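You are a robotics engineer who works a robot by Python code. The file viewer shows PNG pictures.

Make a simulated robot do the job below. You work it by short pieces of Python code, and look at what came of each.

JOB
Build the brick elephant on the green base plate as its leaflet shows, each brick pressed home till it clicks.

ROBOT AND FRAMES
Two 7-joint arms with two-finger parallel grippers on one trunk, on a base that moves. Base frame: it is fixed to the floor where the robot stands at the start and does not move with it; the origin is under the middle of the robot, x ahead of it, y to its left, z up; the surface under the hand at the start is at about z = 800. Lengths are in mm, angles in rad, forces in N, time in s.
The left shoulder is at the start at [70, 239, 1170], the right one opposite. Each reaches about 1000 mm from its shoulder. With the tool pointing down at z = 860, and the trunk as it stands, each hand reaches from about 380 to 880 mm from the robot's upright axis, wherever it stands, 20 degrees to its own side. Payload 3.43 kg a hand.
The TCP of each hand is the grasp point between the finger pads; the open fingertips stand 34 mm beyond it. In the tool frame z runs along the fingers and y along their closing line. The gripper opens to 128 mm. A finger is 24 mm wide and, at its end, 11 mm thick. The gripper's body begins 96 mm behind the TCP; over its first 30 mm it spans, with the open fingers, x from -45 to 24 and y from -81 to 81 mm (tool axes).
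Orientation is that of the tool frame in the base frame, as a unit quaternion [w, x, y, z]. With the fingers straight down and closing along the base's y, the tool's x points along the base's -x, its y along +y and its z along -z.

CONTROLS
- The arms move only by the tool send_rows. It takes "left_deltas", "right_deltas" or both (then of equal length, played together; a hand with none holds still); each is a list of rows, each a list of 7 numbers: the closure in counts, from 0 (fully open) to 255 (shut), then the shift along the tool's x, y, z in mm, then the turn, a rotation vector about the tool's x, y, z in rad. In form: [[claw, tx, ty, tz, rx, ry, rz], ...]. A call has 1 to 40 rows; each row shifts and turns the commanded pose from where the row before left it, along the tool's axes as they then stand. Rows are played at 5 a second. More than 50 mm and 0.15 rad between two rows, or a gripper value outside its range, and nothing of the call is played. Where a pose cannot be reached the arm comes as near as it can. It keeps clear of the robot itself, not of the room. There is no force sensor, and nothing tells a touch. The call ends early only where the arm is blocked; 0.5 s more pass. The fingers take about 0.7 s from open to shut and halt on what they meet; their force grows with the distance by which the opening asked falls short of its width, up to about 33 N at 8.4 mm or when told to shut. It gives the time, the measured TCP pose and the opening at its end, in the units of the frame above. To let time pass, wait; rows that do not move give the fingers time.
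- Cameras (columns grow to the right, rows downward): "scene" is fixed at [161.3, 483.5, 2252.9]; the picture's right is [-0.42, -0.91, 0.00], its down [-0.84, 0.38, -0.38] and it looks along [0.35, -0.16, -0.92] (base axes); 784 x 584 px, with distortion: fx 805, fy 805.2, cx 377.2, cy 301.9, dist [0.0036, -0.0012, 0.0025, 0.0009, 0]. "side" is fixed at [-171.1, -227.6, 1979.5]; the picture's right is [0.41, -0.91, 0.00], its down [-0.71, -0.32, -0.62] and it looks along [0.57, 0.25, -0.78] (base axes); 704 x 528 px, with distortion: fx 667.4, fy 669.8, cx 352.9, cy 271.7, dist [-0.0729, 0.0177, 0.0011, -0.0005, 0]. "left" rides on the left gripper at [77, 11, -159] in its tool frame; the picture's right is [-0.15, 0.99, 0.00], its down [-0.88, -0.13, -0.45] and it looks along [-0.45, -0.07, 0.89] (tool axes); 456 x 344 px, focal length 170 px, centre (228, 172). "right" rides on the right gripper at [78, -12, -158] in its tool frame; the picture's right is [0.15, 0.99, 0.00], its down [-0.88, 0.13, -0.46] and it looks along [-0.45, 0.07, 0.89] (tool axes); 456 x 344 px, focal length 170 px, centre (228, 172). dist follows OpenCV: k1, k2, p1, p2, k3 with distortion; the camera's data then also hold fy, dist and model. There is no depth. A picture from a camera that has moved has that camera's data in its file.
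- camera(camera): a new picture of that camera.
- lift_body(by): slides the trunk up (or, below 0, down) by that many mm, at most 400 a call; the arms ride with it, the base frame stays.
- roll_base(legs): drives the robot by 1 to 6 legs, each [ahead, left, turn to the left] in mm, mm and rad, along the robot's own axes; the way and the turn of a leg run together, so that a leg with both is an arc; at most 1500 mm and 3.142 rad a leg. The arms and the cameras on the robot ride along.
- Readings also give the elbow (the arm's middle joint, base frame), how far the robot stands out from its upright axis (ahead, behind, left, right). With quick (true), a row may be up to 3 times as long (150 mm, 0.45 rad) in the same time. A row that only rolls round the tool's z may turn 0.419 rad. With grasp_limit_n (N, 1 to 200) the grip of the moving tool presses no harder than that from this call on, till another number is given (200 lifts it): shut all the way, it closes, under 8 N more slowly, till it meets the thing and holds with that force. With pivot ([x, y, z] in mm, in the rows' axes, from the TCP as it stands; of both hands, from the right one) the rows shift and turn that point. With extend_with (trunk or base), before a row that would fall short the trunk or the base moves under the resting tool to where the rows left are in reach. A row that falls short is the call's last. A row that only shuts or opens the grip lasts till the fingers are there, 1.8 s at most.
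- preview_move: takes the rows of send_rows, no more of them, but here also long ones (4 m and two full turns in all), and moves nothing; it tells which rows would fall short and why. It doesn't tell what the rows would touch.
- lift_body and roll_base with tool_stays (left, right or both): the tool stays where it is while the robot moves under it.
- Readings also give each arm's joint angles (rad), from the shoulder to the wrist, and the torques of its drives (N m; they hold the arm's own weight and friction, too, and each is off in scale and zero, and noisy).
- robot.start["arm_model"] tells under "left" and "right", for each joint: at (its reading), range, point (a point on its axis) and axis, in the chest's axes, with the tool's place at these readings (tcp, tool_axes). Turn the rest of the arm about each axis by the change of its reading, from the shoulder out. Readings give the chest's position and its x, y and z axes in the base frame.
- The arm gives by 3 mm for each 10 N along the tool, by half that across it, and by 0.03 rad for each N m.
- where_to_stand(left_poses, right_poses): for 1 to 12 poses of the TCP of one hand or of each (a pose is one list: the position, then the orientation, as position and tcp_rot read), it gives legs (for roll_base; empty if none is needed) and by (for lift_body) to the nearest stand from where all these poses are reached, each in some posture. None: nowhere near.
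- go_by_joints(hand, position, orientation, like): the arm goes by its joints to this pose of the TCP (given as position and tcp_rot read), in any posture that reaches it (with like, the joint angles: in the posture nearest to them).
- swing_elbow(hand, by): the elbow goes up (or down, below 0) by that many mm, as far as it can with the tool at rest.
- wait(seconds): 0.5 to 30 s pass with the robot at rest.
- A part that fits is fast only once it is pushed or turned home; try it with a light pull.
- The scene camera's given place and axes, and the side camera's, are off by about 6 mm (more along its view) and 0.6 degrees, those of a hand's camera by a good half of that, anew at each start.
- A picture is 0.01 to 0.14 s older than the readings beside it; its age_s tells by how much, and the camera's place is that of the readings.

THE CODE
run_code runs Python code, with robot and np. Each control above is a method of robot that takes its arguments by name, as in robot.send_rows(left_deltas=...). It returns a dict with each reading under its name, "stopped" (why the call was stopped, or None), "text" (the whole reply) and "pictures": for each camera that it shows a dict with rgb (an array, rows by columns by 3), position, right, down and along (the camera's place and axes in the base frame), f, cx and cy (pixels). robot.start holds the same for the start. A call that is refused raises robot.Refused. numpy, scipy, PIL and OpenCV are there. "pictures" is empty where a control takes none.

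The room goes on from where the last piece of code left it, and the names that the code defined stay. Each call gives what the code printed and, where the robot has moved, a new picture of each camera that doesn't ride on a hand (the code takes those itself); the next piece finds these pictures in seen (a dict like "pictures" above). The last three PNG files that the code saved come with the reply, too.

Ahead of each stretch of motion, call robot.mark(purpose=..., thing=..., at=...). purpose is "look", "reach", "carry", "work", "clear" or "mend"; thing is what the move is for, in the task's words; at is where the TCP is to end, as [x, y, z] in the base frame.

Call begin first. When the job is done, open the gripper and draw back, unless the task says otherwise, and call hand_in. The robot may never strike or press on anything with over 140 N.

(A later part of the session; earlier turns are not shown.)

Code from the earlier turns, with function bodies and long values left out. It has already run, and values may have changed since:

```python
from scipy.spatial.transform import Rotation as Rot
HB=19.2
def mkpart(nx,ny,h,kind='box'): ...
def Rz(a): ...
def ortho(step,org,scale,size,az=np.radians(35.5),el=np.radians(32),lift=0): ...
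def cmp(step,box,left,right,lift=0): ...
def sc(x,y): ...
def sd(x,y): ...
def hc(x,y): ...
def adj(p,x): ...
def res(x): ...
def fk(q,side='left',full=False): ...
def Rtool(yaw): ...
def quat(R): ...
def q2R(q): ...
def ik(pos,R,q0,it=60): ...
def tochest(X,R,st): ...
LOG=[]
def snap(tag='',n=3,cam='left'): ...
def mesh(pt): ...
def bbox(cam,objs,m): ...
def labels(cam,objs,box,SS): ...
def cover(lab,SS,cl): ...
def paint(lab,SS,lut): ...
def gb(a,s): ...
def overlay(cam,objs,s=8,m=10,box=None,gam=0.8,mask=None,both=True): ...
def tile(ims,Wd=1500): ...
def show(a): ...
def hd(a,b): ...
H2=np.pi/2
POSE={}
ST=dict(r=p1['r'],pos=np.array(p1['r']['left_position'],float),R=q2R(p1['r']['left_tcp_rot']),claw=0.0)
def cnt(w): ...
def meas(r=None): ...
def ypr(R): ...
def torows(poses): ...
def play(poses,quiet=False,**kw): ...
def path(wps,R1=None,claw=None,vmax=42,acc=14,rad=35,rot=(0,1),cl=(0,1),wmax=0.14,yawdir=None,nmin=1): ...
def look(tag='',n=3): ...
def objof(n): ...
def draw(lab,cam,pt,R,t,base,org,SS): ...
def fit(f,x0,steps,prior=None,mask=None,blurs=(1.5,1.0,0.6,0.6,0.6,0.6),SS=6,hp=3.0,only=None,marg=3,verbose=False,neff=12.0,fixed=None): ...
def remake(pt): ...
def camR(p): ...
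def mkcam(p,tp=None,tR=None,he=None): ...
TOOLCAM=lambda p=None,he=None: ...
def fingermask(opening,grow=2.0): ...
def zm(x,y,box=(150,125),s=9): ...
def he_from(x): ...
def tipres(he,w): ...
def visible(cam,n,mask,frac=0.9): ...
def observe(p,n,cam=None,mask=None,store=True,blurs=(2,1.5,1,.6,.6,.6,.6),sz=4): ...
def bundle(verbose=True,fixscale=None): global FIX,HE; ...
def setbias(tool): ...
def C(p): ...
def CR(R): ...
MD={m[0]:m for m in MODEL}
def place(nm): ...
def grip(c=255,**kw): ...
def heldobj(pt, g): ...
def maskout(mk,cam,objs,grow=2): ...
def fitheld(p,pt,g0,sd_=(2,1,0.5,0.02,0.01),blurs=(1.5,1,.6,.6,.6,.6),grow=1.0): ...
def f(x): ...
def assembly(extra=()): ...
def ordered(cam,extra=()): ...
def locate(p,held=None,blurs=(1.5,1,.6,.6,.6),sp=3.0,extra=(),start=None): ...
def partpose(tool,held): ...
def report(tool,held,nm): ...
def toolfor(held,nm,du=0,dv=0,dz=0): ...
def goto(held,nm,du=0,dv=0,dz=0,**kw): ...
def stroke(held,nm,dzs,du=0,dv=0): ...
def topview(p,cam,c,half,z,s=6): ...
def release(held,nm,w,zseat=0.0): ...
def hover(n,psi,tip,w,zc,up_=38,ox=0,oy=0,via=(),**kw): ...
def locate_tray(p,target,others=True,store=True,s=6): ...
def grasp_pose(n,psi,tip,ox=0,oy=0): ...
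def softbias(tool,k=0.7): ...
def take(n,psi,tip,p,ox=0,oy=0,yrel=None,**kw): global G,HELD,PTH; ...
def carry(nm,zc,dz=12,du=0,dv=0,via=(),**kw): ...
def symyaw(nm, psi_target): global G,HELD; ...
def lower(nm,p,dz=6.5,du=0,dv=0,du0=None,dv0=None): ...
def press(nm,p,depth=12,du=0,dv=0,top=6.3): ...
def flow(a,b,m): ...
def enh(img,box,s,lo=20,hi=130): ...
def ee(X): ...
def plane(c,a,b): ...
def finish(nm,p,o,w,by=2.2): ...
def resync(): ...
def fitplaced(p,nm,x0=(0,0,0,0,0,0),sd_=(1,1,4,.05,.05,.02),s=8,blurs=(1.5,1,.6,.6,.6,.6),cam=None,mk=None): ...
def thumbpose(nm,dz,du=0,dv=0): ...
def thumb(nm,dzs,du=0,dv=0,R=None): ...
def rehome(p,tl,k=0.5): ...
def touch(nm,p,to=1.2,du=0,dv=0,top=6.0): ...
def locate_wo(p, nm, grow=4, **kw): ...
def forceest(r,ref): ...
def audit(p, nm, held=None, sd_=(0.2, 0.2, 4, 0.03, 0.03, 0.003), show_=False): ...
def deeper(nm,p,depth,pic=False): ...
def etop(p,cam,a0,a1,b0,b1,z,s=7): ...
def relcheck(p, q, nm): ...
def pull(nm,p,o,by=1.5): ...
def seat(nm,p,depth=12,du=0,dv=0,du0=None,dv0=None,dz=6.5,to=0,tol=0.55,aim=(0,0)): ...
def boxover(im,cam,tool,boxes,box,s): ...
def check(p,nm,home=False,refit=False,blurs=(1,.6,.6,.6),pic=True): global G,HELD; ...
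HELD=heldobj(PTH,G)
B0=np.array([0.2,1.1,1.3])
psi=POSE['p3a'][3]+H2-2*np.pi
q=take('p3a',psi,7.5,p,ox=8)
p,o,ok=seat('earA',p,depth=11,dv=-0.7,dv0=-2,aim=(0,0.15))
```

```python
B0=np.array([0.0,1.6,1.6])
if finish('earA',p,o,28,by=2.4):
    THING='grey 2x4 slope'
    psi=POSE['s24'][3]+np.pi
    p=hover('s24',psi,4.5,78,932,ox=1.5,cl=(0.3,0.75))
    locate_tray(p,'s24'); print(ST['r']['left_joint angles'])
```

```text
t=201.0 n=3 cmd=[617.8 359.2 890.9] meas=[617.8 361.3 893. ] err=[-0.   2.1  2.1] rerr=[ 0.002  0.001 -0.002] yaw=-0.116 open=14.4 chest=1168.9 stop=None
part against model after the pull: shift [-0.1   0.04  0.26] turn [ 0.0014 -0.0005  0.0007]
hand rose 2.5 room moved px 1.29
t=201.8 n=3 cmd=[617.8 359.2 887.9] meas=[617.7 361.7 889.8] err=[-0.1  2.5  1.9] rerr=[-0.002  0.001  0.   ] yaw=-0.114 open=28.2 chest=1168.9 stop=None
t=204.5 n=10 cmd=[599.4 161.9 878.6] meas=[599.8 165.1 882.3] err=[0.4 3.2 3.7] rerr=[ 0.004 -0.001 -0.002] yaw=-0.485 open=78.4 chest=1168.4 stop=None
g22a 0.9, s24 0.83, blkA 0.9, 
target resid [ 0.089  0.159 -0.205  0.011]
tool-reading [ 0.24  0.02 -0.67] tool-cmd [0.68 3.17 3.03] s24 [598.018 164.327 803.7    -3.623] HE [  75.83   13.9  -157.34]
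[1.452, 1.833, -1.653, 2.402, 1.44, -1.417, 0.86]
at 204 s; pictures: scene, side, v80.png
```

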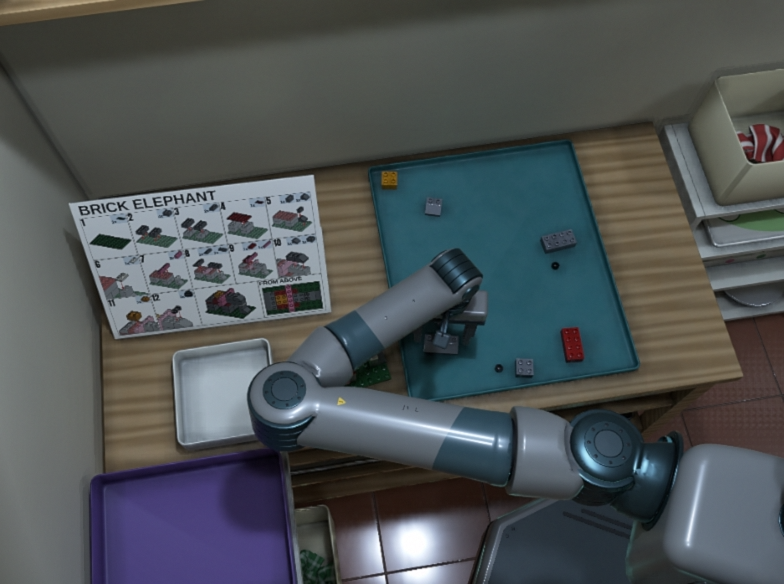

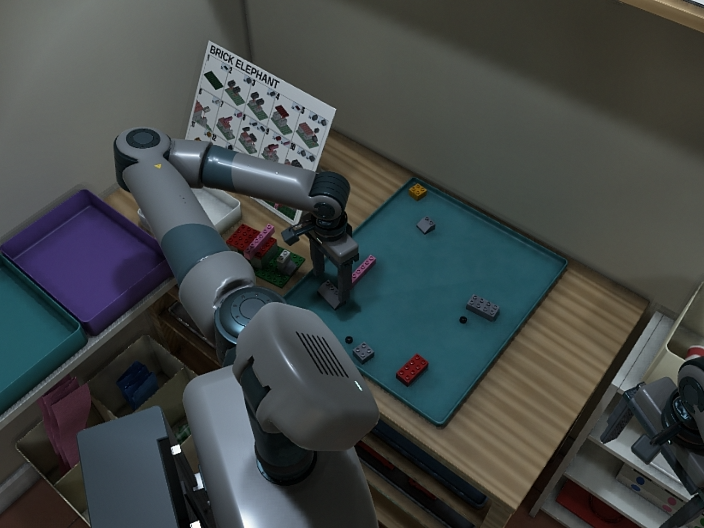

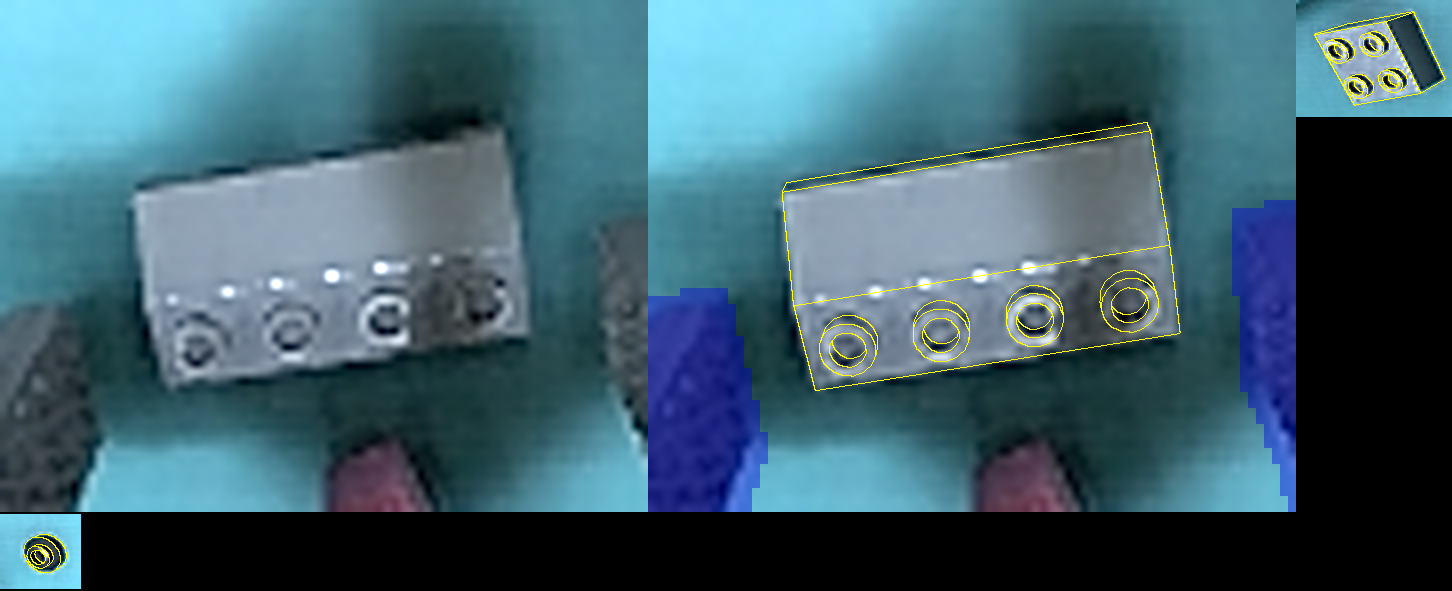

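```python
psi=POSE['s24'][3]+np.pi
q=take('s24',psi,4.5,p,ox=1.5)
if 61<q['r']['left_opening']<64.5:
    symyaw('rump',-1.68); ST['b']=B0.copy()
    p=carry('rump',936,dz=12,lift=95)
    o=check(p,'rump',home=True,refit=True)
```

```text
t=206.3 n=5 cmd=[598.9 160.9 839.6] meas=[597.7 161.7 841.5] err=[-1.2  0.8  1.9] rerr=[ 0.005 -0.001 -0.004] yaw=-0.485 open=78.4 chest=1168.4 stop=None
t=207.3 n=1 cmd=[598.9 160.9 839.6] meas=[598.  161.9 841.1] err=[-0.9  1.   1.5] rerr=[ 0.005  0.001 -0.004] yaw=-0.485 open=62.4 chest=1168.4 stop=None
2 parts; tool-reading [ 0.16  0.31 -0.31] tool-target [-1.19 -1.42 -1.41] [0.0046 0.0008]
held [-1.104  0.    37.054 -3.142  0.   ] -> [-1.043 -0.007 37.06  -3.132 -0.   ] [0.08 0.12 0.05 0.   0.  ] 0.7
t=211.0 n=16 cmd=[640.5 412.4 897.2] meas=[641.7 413.4 898.6] err=[1.2 1.  1.4] rerr=[0.001 0.001 0.   ] yaw=-1.694 open=62.4 chest=1169.5 stop=None
held now [-1.191  0.04  37.064  3.15  -0.   ] [0.12 0.09 0.05 0.   0.  ] 0.47
locate: tool-reading [-1.63  0.99 -1.  ] [ 0.0001  0.0002 -0.0007] sd [0.14 0.18 0.26] r2 0.83 last [ 0.01 -0.05 -0.08]
plate moved [ 1.09 -0.71] 0.0007
rump off (u,v,z) [-0.56 -0.51 10.79] tilt u,v, yaw [-0.0017  0.0014 -0.0024]
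tool-cmd [0.59 1.32 0.39]
at 211 s; pictures: scene, side, v81.png, v82.png
```

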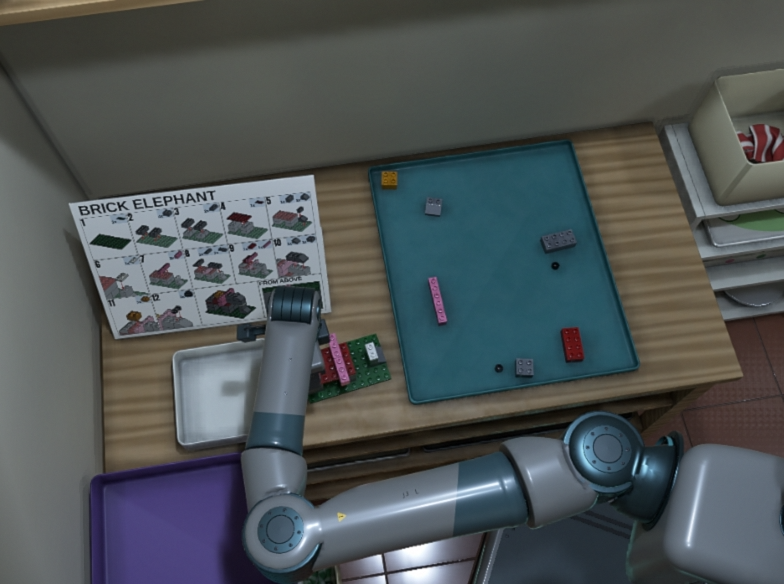

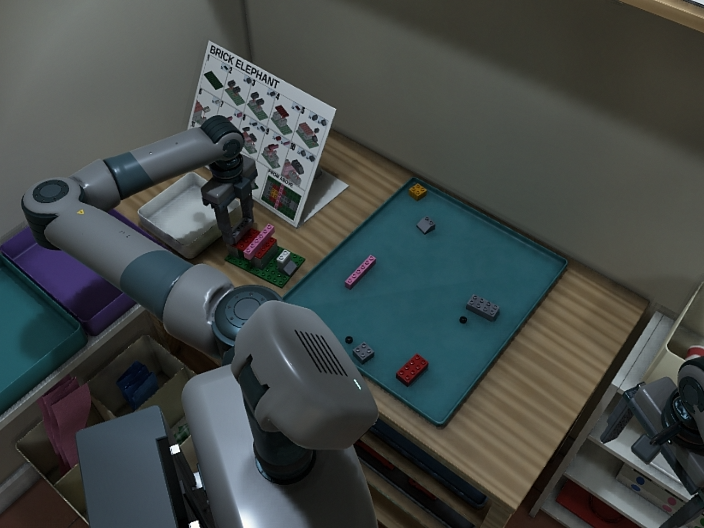

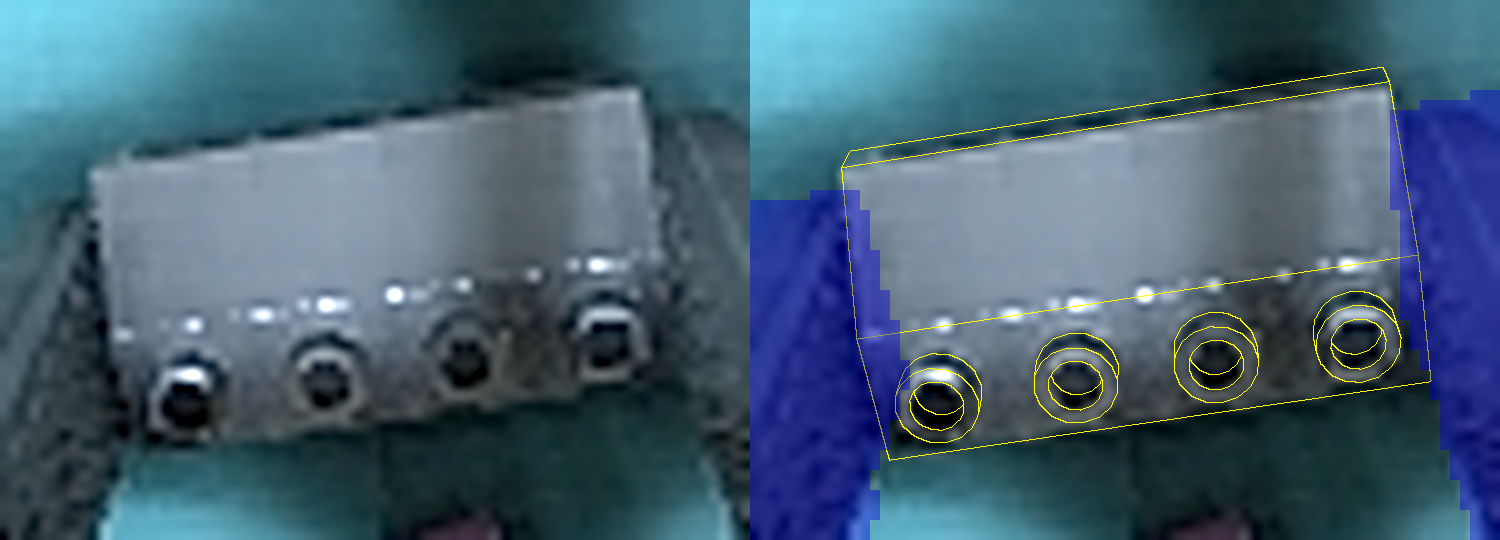

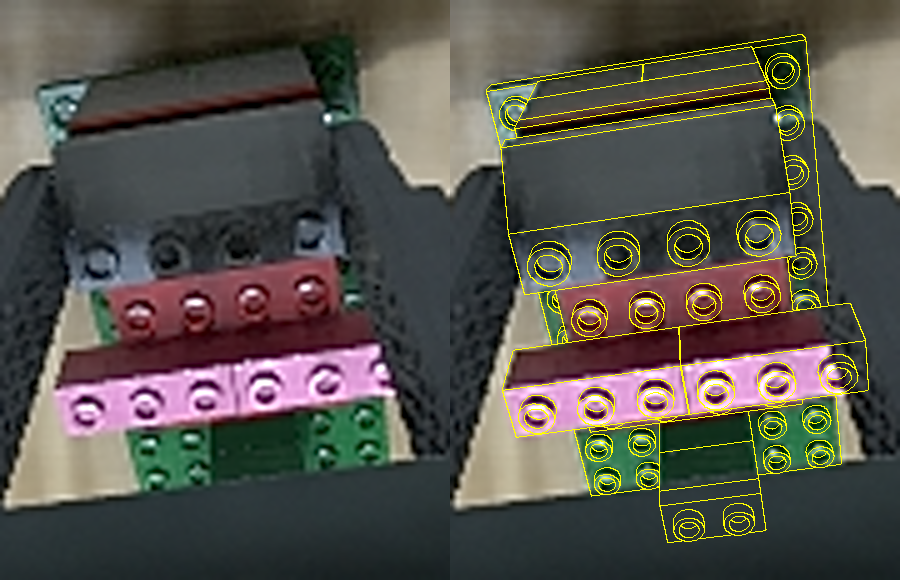

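```python
p,o,ok=seat('rump',p,depth=13,to=0.5)
```

```text
t=211.7 n=3 cmd=[641.  411.8 892.8] meas=[641.8 414.1 895.6] err=[0.8 2.3 2.8] rerr=[ 0.002  0.002 -0.001] yaw=-1.692 open=62.4 chest=1169.5 stop=None
locate: tool-reading [ 0.23 -1.01 -1.17] [ 0.0003 -0.     -0.001 ] sd [0.14 0.19 0.27] r2 0.83 last [-0.03 -0.06 -0.07]
rump off (u,v,z) [-0.09  0.46  7.61] tilt u,v, yaw [-0.0015  0.0016 -0.0019]
tool-cmd [1.04 1.32 1.63]
t=213.1 n=5 cmd=[640.5 411.8 885.7] meas=[642.3 412.5 890. ] err=[1.8 0.7 4.3] rerr=[ 0.004 -0.004 -0.002] yaw=-1.692 open=62.4 chest=1170.5 stop=None
[-5.46, -0.91, 6.64, 0.15, 0.32, 0.02, 0.06]
held now [-1.513  0.037 37.061  3.15   0.001] [0.11 0.09 0.05 0.   0.  ] 0.49
locate: tool-reading [-1.07 -0.03 -0.37] [0.0004 0.0002 0.0042] sd [0.13 0.19 0.26] r2 0.83 last [ 0.   -0.02 -0.03]
rump off (u,v,z) [ 0.17 -0.07  2.83] tilt u,v, yaw [0.0038 0.0055 0.0034]
tool-cmd [0.77 0.66 3.95]
t=214.2 n=4 cmd=[640.5 411.8 872.2] meas=[640.2 413.  888.4] err=[-0.3  1.2 16.2] rerr=[ 0.003 -0.005 -0.002] yaw=-1.692 open=62.4 chest=1172.1 stop=None
[-7.63, 0.17, 0.41, 0.56, 0.91, 0.04, -0.09] 62.4
held now [-1.385  0.034 37.054  3.151  0.001] [0.1  0.09 0.05 0.   0.  ] 0.5
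locate: tool-reading [ 1.16  0.16 -1.27] [0.0005 0.     0.0042] sd [0.14 0.2  0.26] r2 0.84 last [ 0.02  0.   -0.  ]
rump off (u,v,z) [-0.37  0.04  0.33] tilt u,v, yaw [0.0054 0.0047 0.0044]
tool-cmd [ 0.9   1.36 14.95]
at 214 s; pictures: scene, side, v83.png
```

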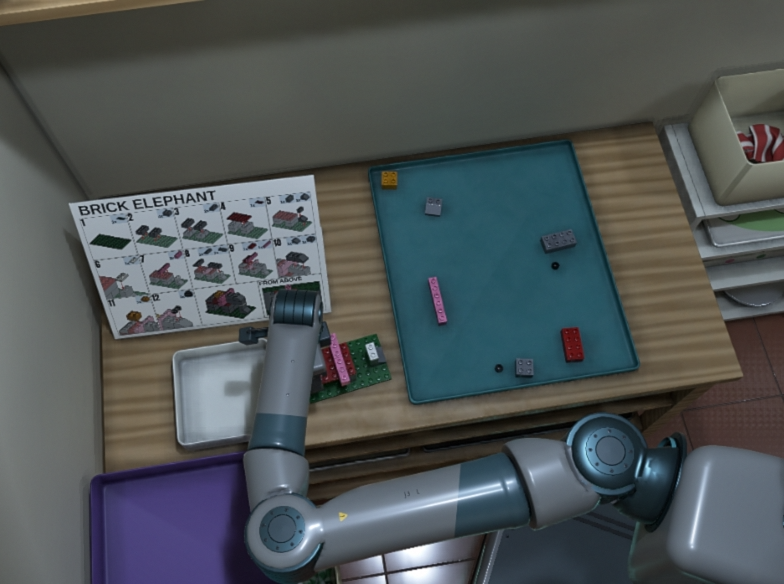

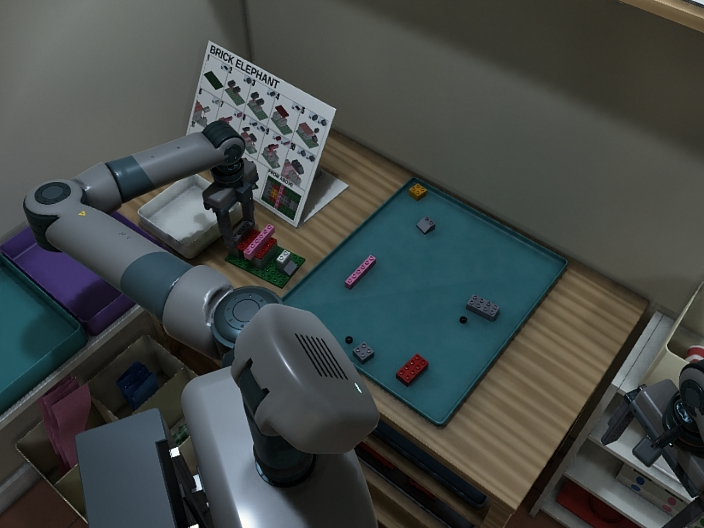

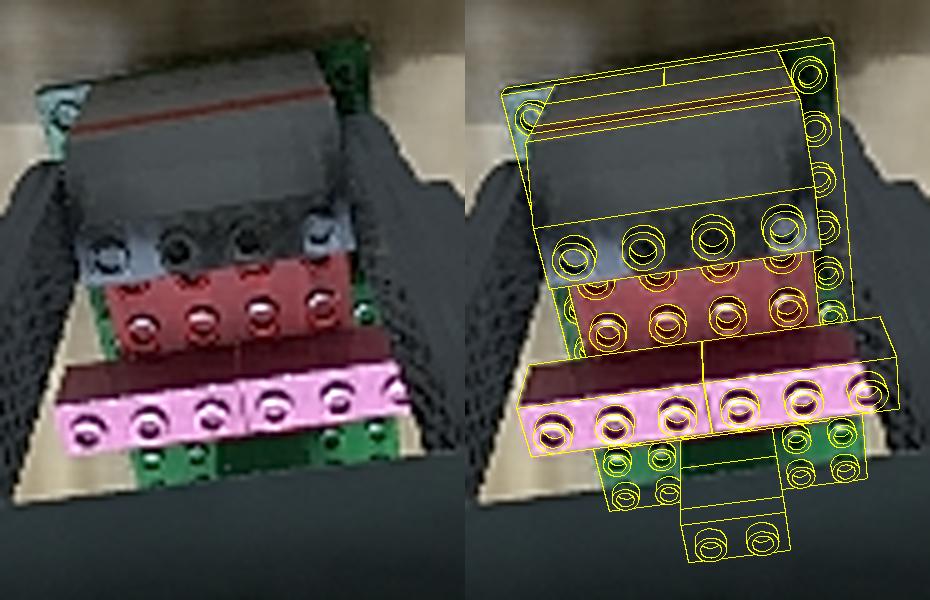

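```python
m=MD['head0']; MD['head0']=(m[0],mkpart(2,4,HB),m[2],m[3],m[4],H2,m[6],m[7])
B0=np.array([0.5,1.4,1.5])
if finish('rump',p,o,76,by=2.2):
    THING='grey 2x4 brick'
    psi=POSE['g24c'][3]-H2
    p=hover('g24c',psi,5.5,43,932,cl=(0.25,0.7))
    locate_tray(p,'g24c'); print(ST['r']['left_joint angles'])
```

```text
t=215.3 n=3 cmd=[640.5 411.8 887.7] meas=[642.9 413.7 889.5] err=[2.4 1.9 1.8] rerr=[ 0.008  0.001 -0.002] yaw=-1.692 open=62.4 chest=1171.1 stop=None
part against model after the pull: shift [ 0.01 -0.    0.01] turn [-0.0004  0.0002  0.0003]
hand rose 1.1 room moved px 2.39
t=216.3 n=3 cmd=[640.5 411.8 884.9] meas=[641.7 413.5 886.8] err=[1.2 1.7 1.9] rerr=[ 0.006  0.003 -0.002] yaw=-1.692 open=76.4 chest=1171.2 stop=None
t=220.6 n=19 cmd=[ 700.3 -148.3  879.7] meas=[ 698.7 -147.2  882.2] err=[-1.6  1.1  2.5] rerr=[ 0.003 -0.    -0.006] yaw=-1.734 open=43.0 chest=1171.1 stop=None
redbr 0.87, g24c 0.53, blkB 0.9, 
target resid [0.015 0.076 0.238 0.   ]
tool-reading [ 0.08 -0.07 -0.3 ] tool-cmd [-1.48  1.02  2.16] g24c [ 700.762 -146.885  803.758   -0.157] HE [  75.84   13.88 -157.35]
[1.484, 1.004, -1.592, 1.85, 1.496, -1.492, -0.113]
at 221 s; pictures: scene, side, v84.png
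```

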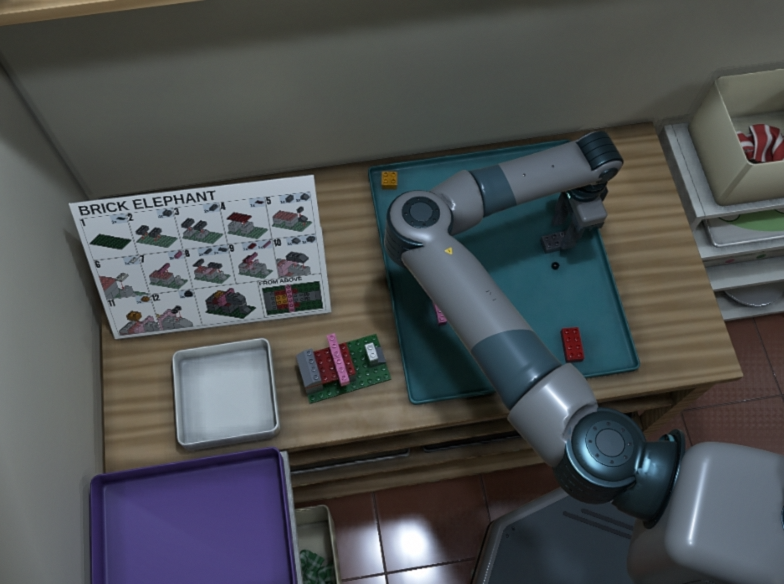

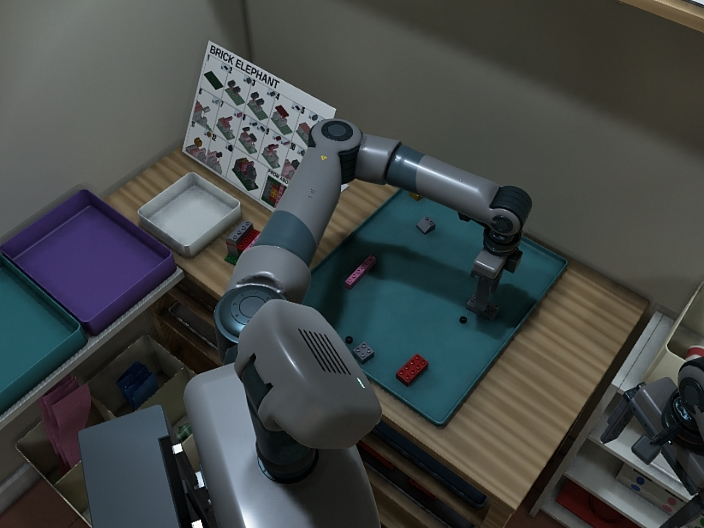

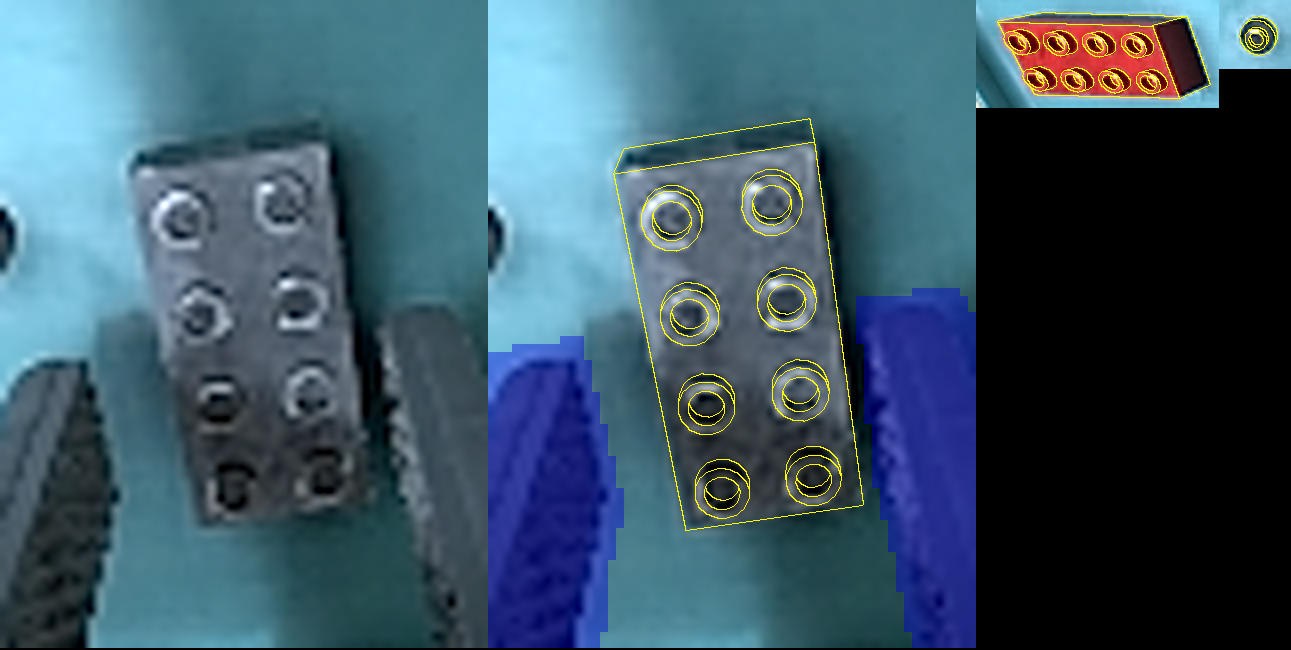

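```python
psi=POSE['g24c'][3]-H2
q=take('g24c',psi,5.5,p)
if 29<q['r']['left_opening']<32.5:
    symyaw('head0',-1.68); ST['b']=B0.copy()
    p=carry('head0',936,dz=27,du=3,lift=75)
    o=check(p,'head0',home=True,refit=True)
```

```text
t=222.0 n=5 cmd=[ 701.7 -148.   841.3] meas=[ 701.1 -145.4  842.9] err=[-0.6  2.6  1.6] rerr=[ 0.002 -0.002 -0.01 ] yaw=-1.735 open=43.0 chest=1171.1 stop=None
t=222.8 n=1 cmd=[ 701.7 -148.   841.3] meas=[ 701.  -145.9  842.6] err=[-0.7  2.1  1.3] rerr=[ 0.002 -0.002 -0.01 ] yaw=-1.735 open=30.6 chest=1171.1 stop=None
1 parts; tool-reading [ 0.19 -0.28  0.01] tool-target [ 0.43  0.71 -0.65] [ 0.0012 -0.0016]
held [ 0.747  0.    38.854  1.571  0.   ] -> [ 1.292  0.088 38.856  1.575 -0.   ] [0.1  0.1  0.05 0.   0.  ] 0.59
t=226.5 n=16 cmd=[630.1 315.8 914.1] meas=[629.3 319.2 915.7] err=[-0.8  3.4  1.6] rerr=[ 0.001 -0.001 -0.004] yaw=-1.691 open=30.6 chest=1171.3 stop=None
held now [ 1.452  0.035 38.853  1.573 -0.001] [0.13 0.09 0.05 0.   0.  ] 0.4
locate: tool-reading [ 1.41 -2.45 -0.17] [-0.0004  0.0001  0.0035] sd [0.16 0.1  0.29] r2 0.64 last [ 0.01 -0.    0.04]
plate moved [-0.63  1.45] -0.0035
head0 off (u,v,z) [ 3.61  0.14 26.89] tilt u,v, yaw [ 0.0012 -0.0003 -0.0021]
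tool-cmd [-0.16  2.39  1.39]
at 226 s; pictures: scene, side, v85.png, v86.png
```

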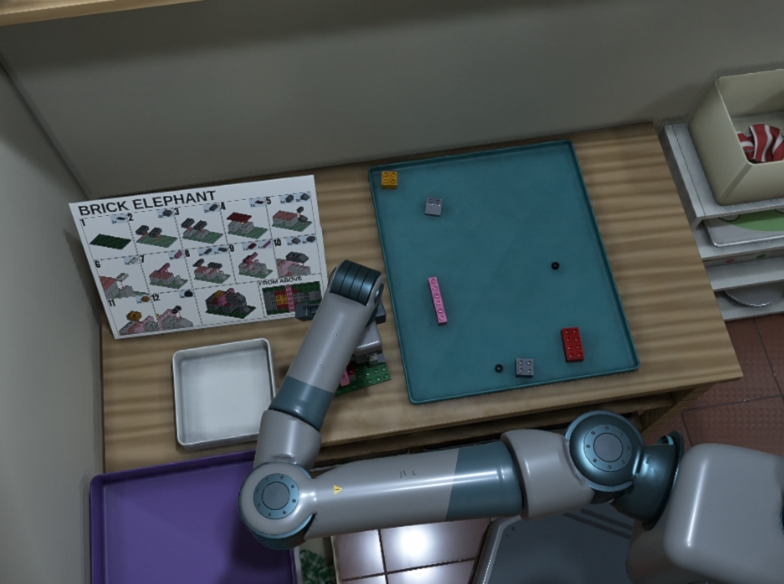

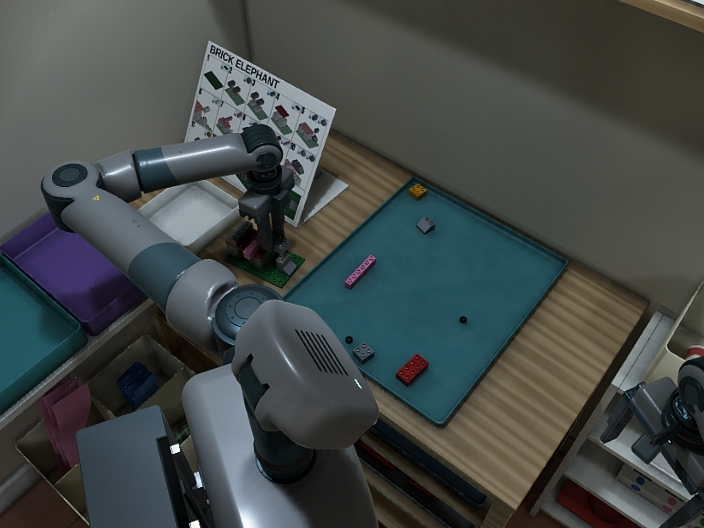

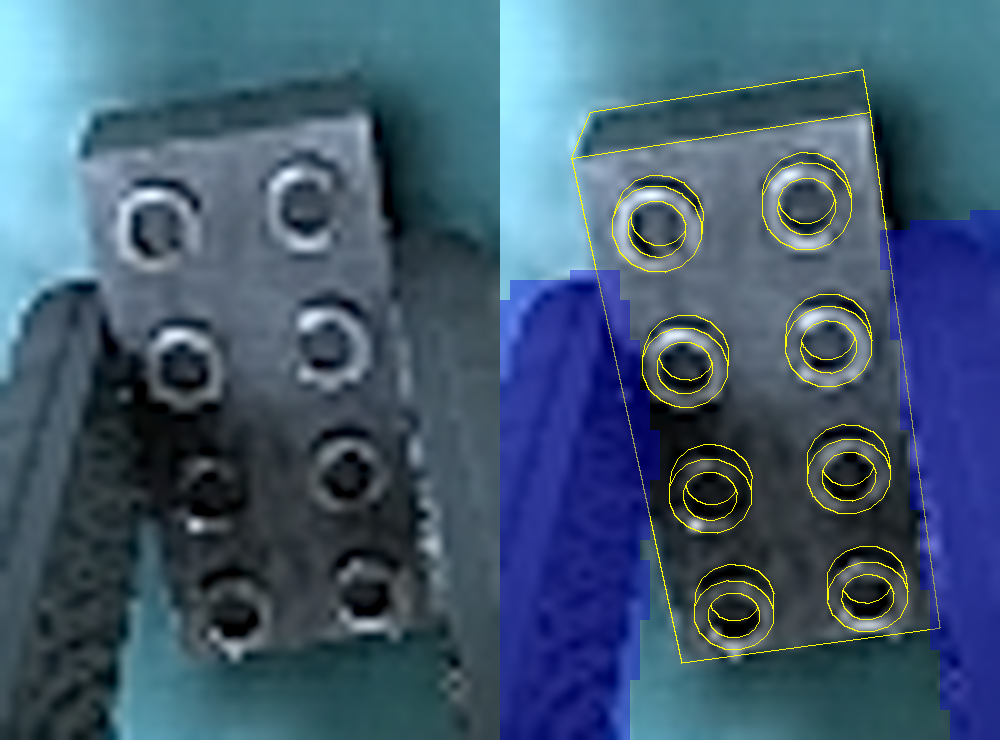

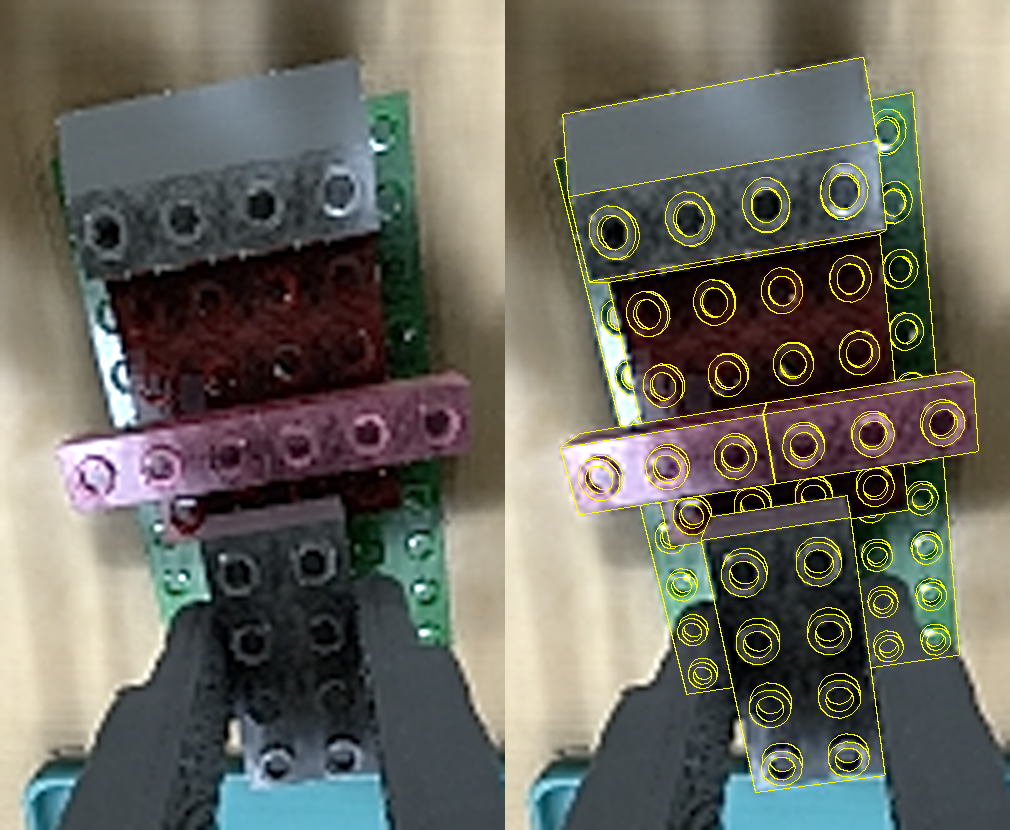

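```python
p,o,ok=seat('head0',p,depth=13,du=0.9,du0=2.5,to=0.5,aim=(0.1,0))
```

```text
t=227.8 n=5 cmd=[630.3 318.6 893.7] meas=[630.6 321.  895.5] err=[0.3 2.4 1.8] rerr=[ 0.    -0.002 -0.004] yaw=-1.691 open=30.6 chest=1170.3 stop=None
locate: tool-reading [ 0.19  0.65 -0.43] [-0.0004 -0.0003  0.0007] sd [0.13 0.08 0.27] r2 0.63 last [ 0.   -0.   -0.01]
head0 off (u,v,z) [0.09 0.59 6.44] tilt u,v, yaw [ 0.0017 -0.0003 -0.0014]
tool-cmd [0.52 3.04 1.34]
t=229.0 n=5 cmd=[629.7 318.7 887.8] meas=[630.4 321.9 892.2] err=[0.7 3.2 4.4] rerr=[ 0.001 -0.003 -0.004] yaw=-1.691 open=30.6 chest=1169.3 stop=None
[-3.81, -0.12, 6.34, 0.45, 0.3, 0.14, 0.12]
held now [ 1.37   0.035 38.852  1.572 -0.002] [0.15 0.08 0.05 0.   0.  ] 0.33
locate: tool-reading [-0.32 -0.06 -0.14] [-0.0002 -0.0003 -0.0003] sd [0.12 0.08 0.25] r2 0.65 last [-0.02 -0.   -0.  ]
head0 off (u,v,z) [-0.14 -0.09  3.42] tilt u,v, yaw [ 0.003   0.0006 -0.0035]
tool-cmd [0.33 3.18 4.26]
t=230.1 n=4 cmd=[629.7 318.7 874.3] meas=[631.2 321.9 889.8] err=[ 1.5  3.2 15.5] rerr=[-0.002 -0.006 -0.002] yaw=-1.690 open=30.9 chest=1169.0 stop=None
[-6.11, -1.2, 0.27, 2.04, 1.14, 0.93, 0.16] 30.9
held now [ 1.265  0.053 38.852  1.571 -0.003] [0.15 0.08 0.05 0.   0.  ] 0.32
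locate: tool-reading [-1.18  0.08 -0.49] [-0.0002 -0.     -0.0012] sd [0.12 0.07 0.24] r2 0.66 last [-0.01 -0.    0.  ]
head0 off (u,v,z) [-0.27 -0.04  0.67] tilt u,v, yaw [ 0.0057 -0.0026 -0.0037]
tool-cmd [ 0.28  3.33 15.01]
at 230 s; pictures: scene, side, v87.png
```

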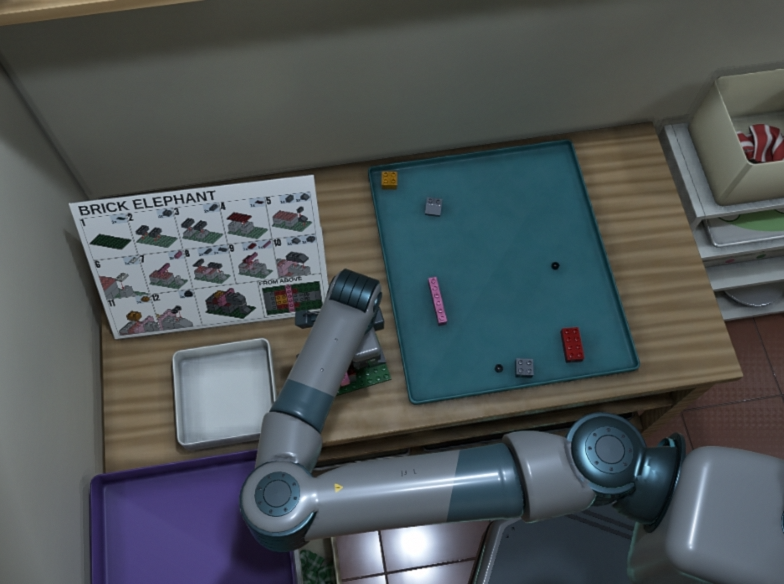

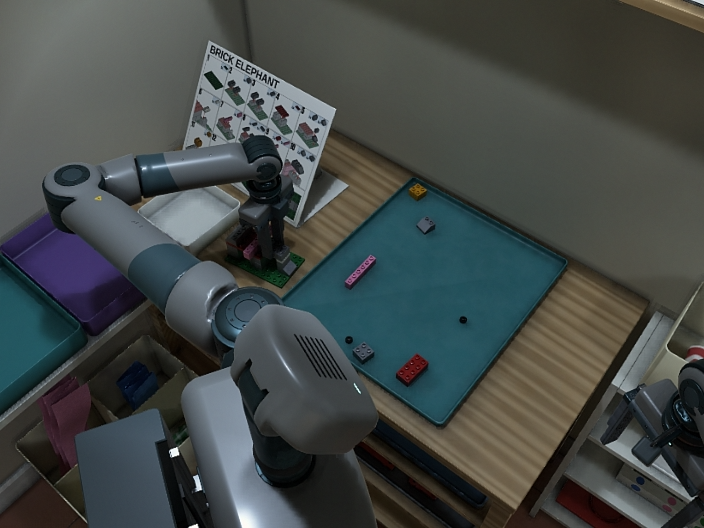

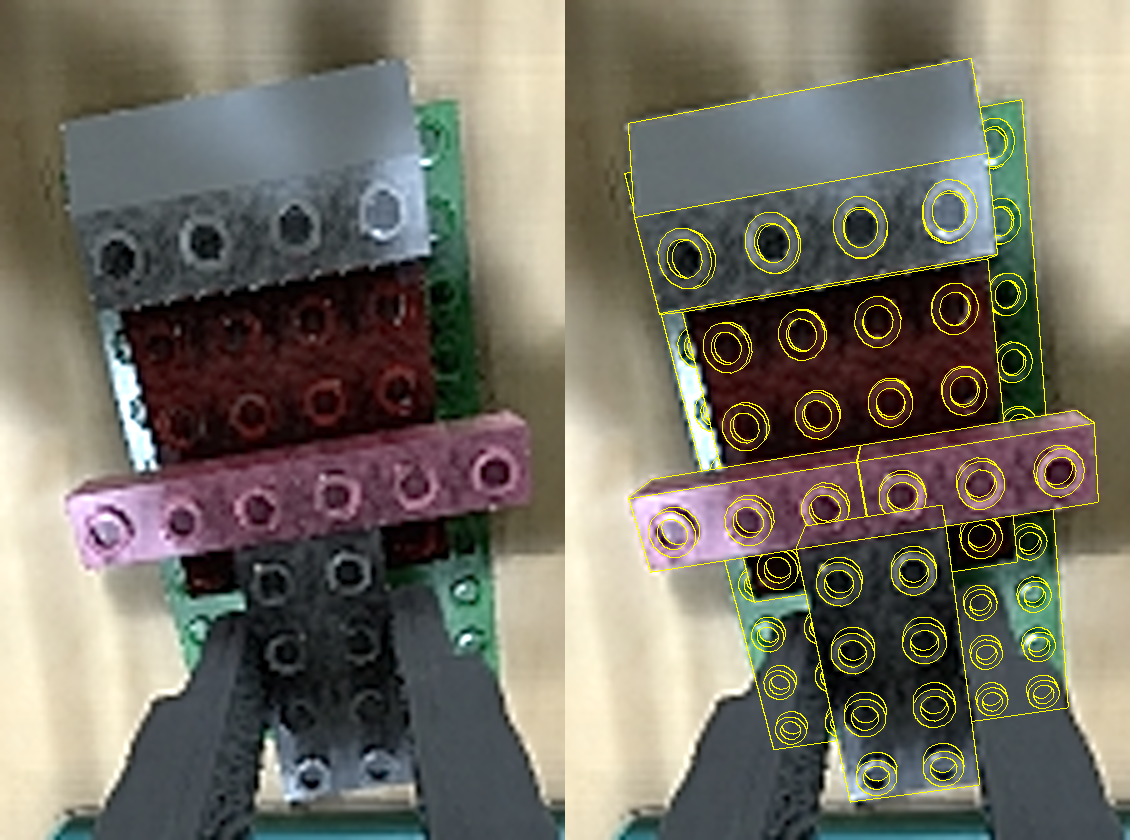

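```python
P_SEAT,O_SEAT=p,o
L1=[q for q in LOG if q['tag'] in('hover g22b','hover g24b','hover s24')]
show(tile([etop(q,mkcam(q),420,540,30,250,817,s=4) for q in L1],1800))
for n in['redbr','g22a','blkA','blkB','p6','s22a','orange']: print(n,ee(POSE[n][:3]),round(POSE[n][3]+0.262,3))
```

```text
redbr [[495.3  67.6 803.8]] -1.648
g22a [[464.3 168.2 803.8]] -1.77
blkA [[473.3 213.6 803.8]] 0.265
blkB [[665.8  56.6 803.8]] 0.265
p6 [[624.4 304.2 803.8]] 4.744
s22a [[833.3 273.  803.8]] -3.437
orange [[909.7 352.3 803.8]] -1.743
at 230 s; pictures: v88.png
```

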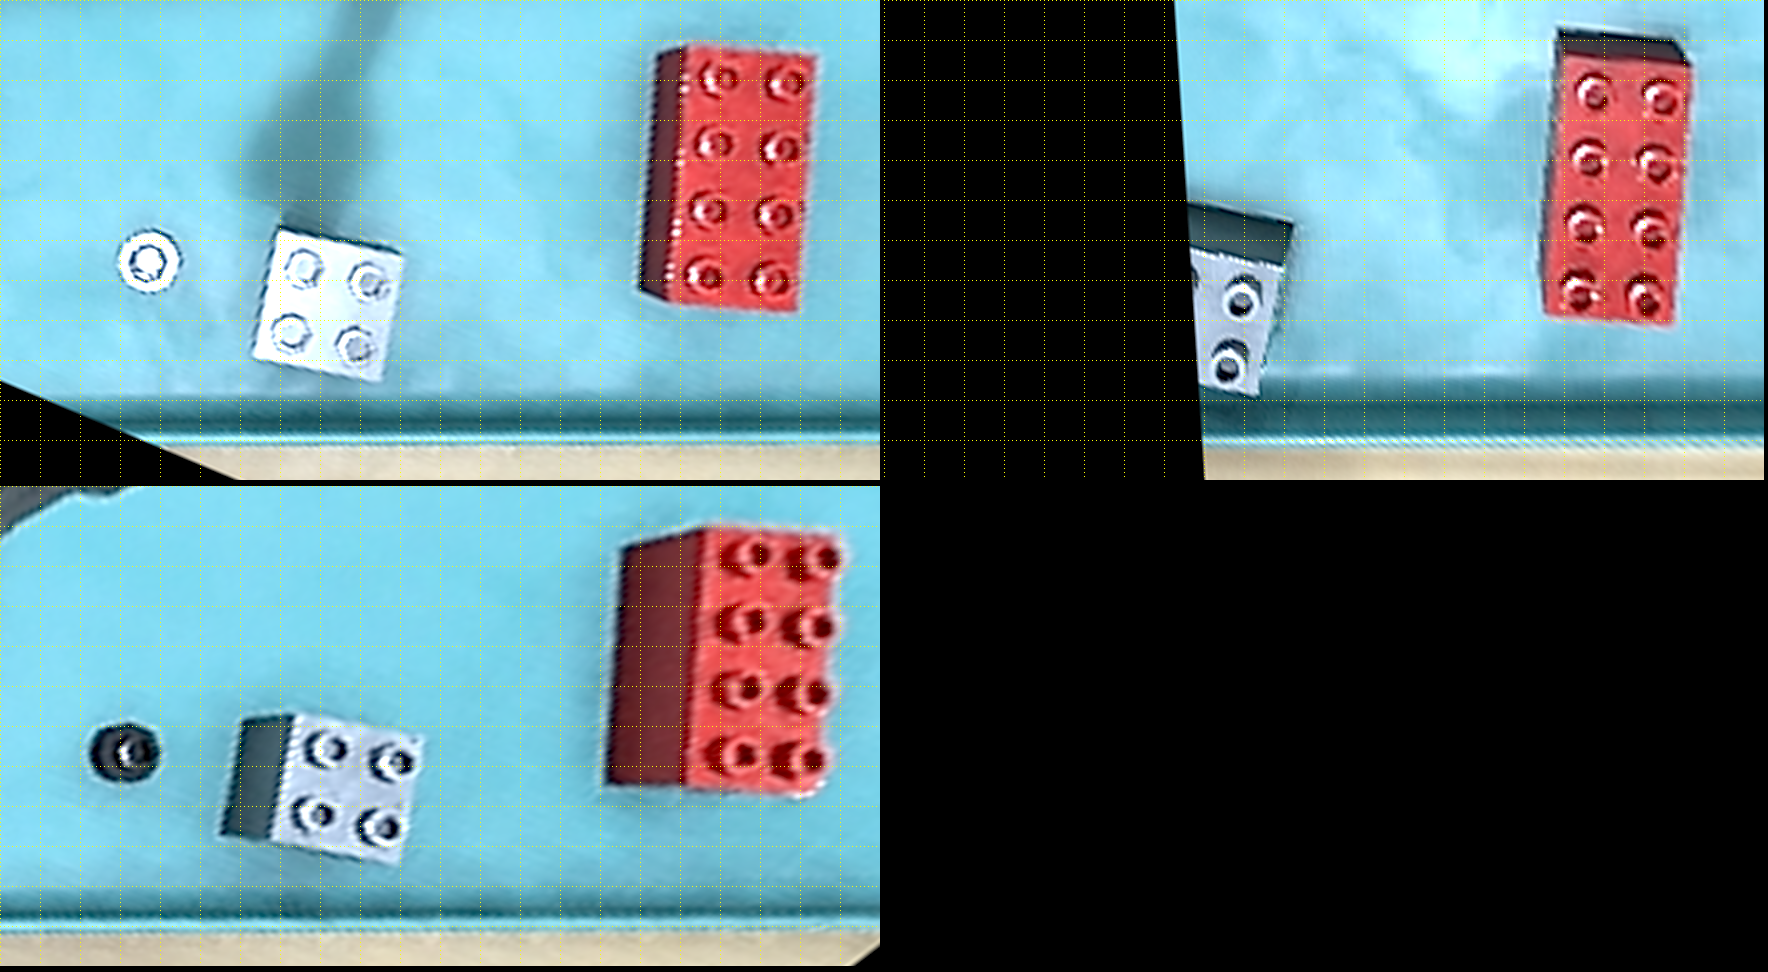

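```python
p,o=P_SEAT,O_SEAT
B0=np.array([0.2,2.2,1.5])
if finish('head0',p,o,44,by=2.2):
    THING='red 2x4 brick'
    robot.mark(purpose='reach',thing=THING,at=grasp_pose('redbr',0,5)[0].tolist())
    z0=ST['r']['chest position'][2]
    r=robot.lift_body(by=175); print(r['text'])
    ST['r']={k:v for k,v in r.items() if k!='pictures'}; ST['pos']=ST['pos']+[0,0,175]
    print(meas()[0]-ST['pos'],Rot.from_matrix(meas()[1]@ST['R'].T).as_rotvec())
    pv=look('high'); show(enh(pv['img'],(100,0,360,220),5,0,170))
```

```text
t=231.4 n=3 cmd=[629.7 318.7 890.2] meas=[629.2 320.9 891. ] err=[-0.5  2.2  0.8] rerr=[-0.001 -0.    -0.004] yaw=-1.691 open=30.8 chest=1169.1 stop=None
part against model after the pull: shift [ 0.04 -0.02 -0.02] turn [0.0013 0.001  0.0008]
hand rose 1.2 room moved px 1.49
t=232.3 n=3 cmd=[629.7 318.7 887.4] meas=[630.2 321.2 888.6] err=[0.5 2.5 1.2] rerr=[-0.    -0.002 -0.004] yaw=-1.691 open=43.7 chest=1169.2 stop=None
clock: 235.1
left_position: [631.6, 320.5, 1063.3]
left_tcp_rot: [0.0, 0.748, 0.663, 0.001]
left_opening: 43.7
left_joint angles: [1.567, 2.142, -1.707, 2.161, 1.492, -1.452, -0.899]
left_joint torques: [-3.44, 1.58, 8.58, 0.39, 0.03, -0.15, 0.0]
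left_elbow: [371.1, 536.8, 1342.5]
right_position: [298.7, -454.1, 1301.3]
right_tcp_rot: [-0.002, 0.375, 0.927, -0.001]
right_opening: 128.0
right_joint angles: [1.721, 0.592, -1.204, 1.983, -1.26, 1.925, -1.67]
right_joint torques: [25.79, -0.38, 7.88, -3.73, 0.13, 0.24, 0.07]
right_elbow: [33.4, -630.3, 1415.4]
trunk travel left (down, up): [-826.0, 114.0]
robot x, y, heading: [40.4, -1.4, -0.767]
stands out: [549.0, 299.0, 736.0, 529.0]
chest position: [42.2, -1.5, 1345.7]
chest axes: [[0.7188, -0.6952, -0.0023], [0.6952, 0.7188, -0.0015], [0.0027, -0.0005, 1.0]]
[1.85453908 1.84809204 0.92493594] [-0.00014813 -0.00170298 -0.00381027]
at 235 s; pictures: scene, side, v89.png
```

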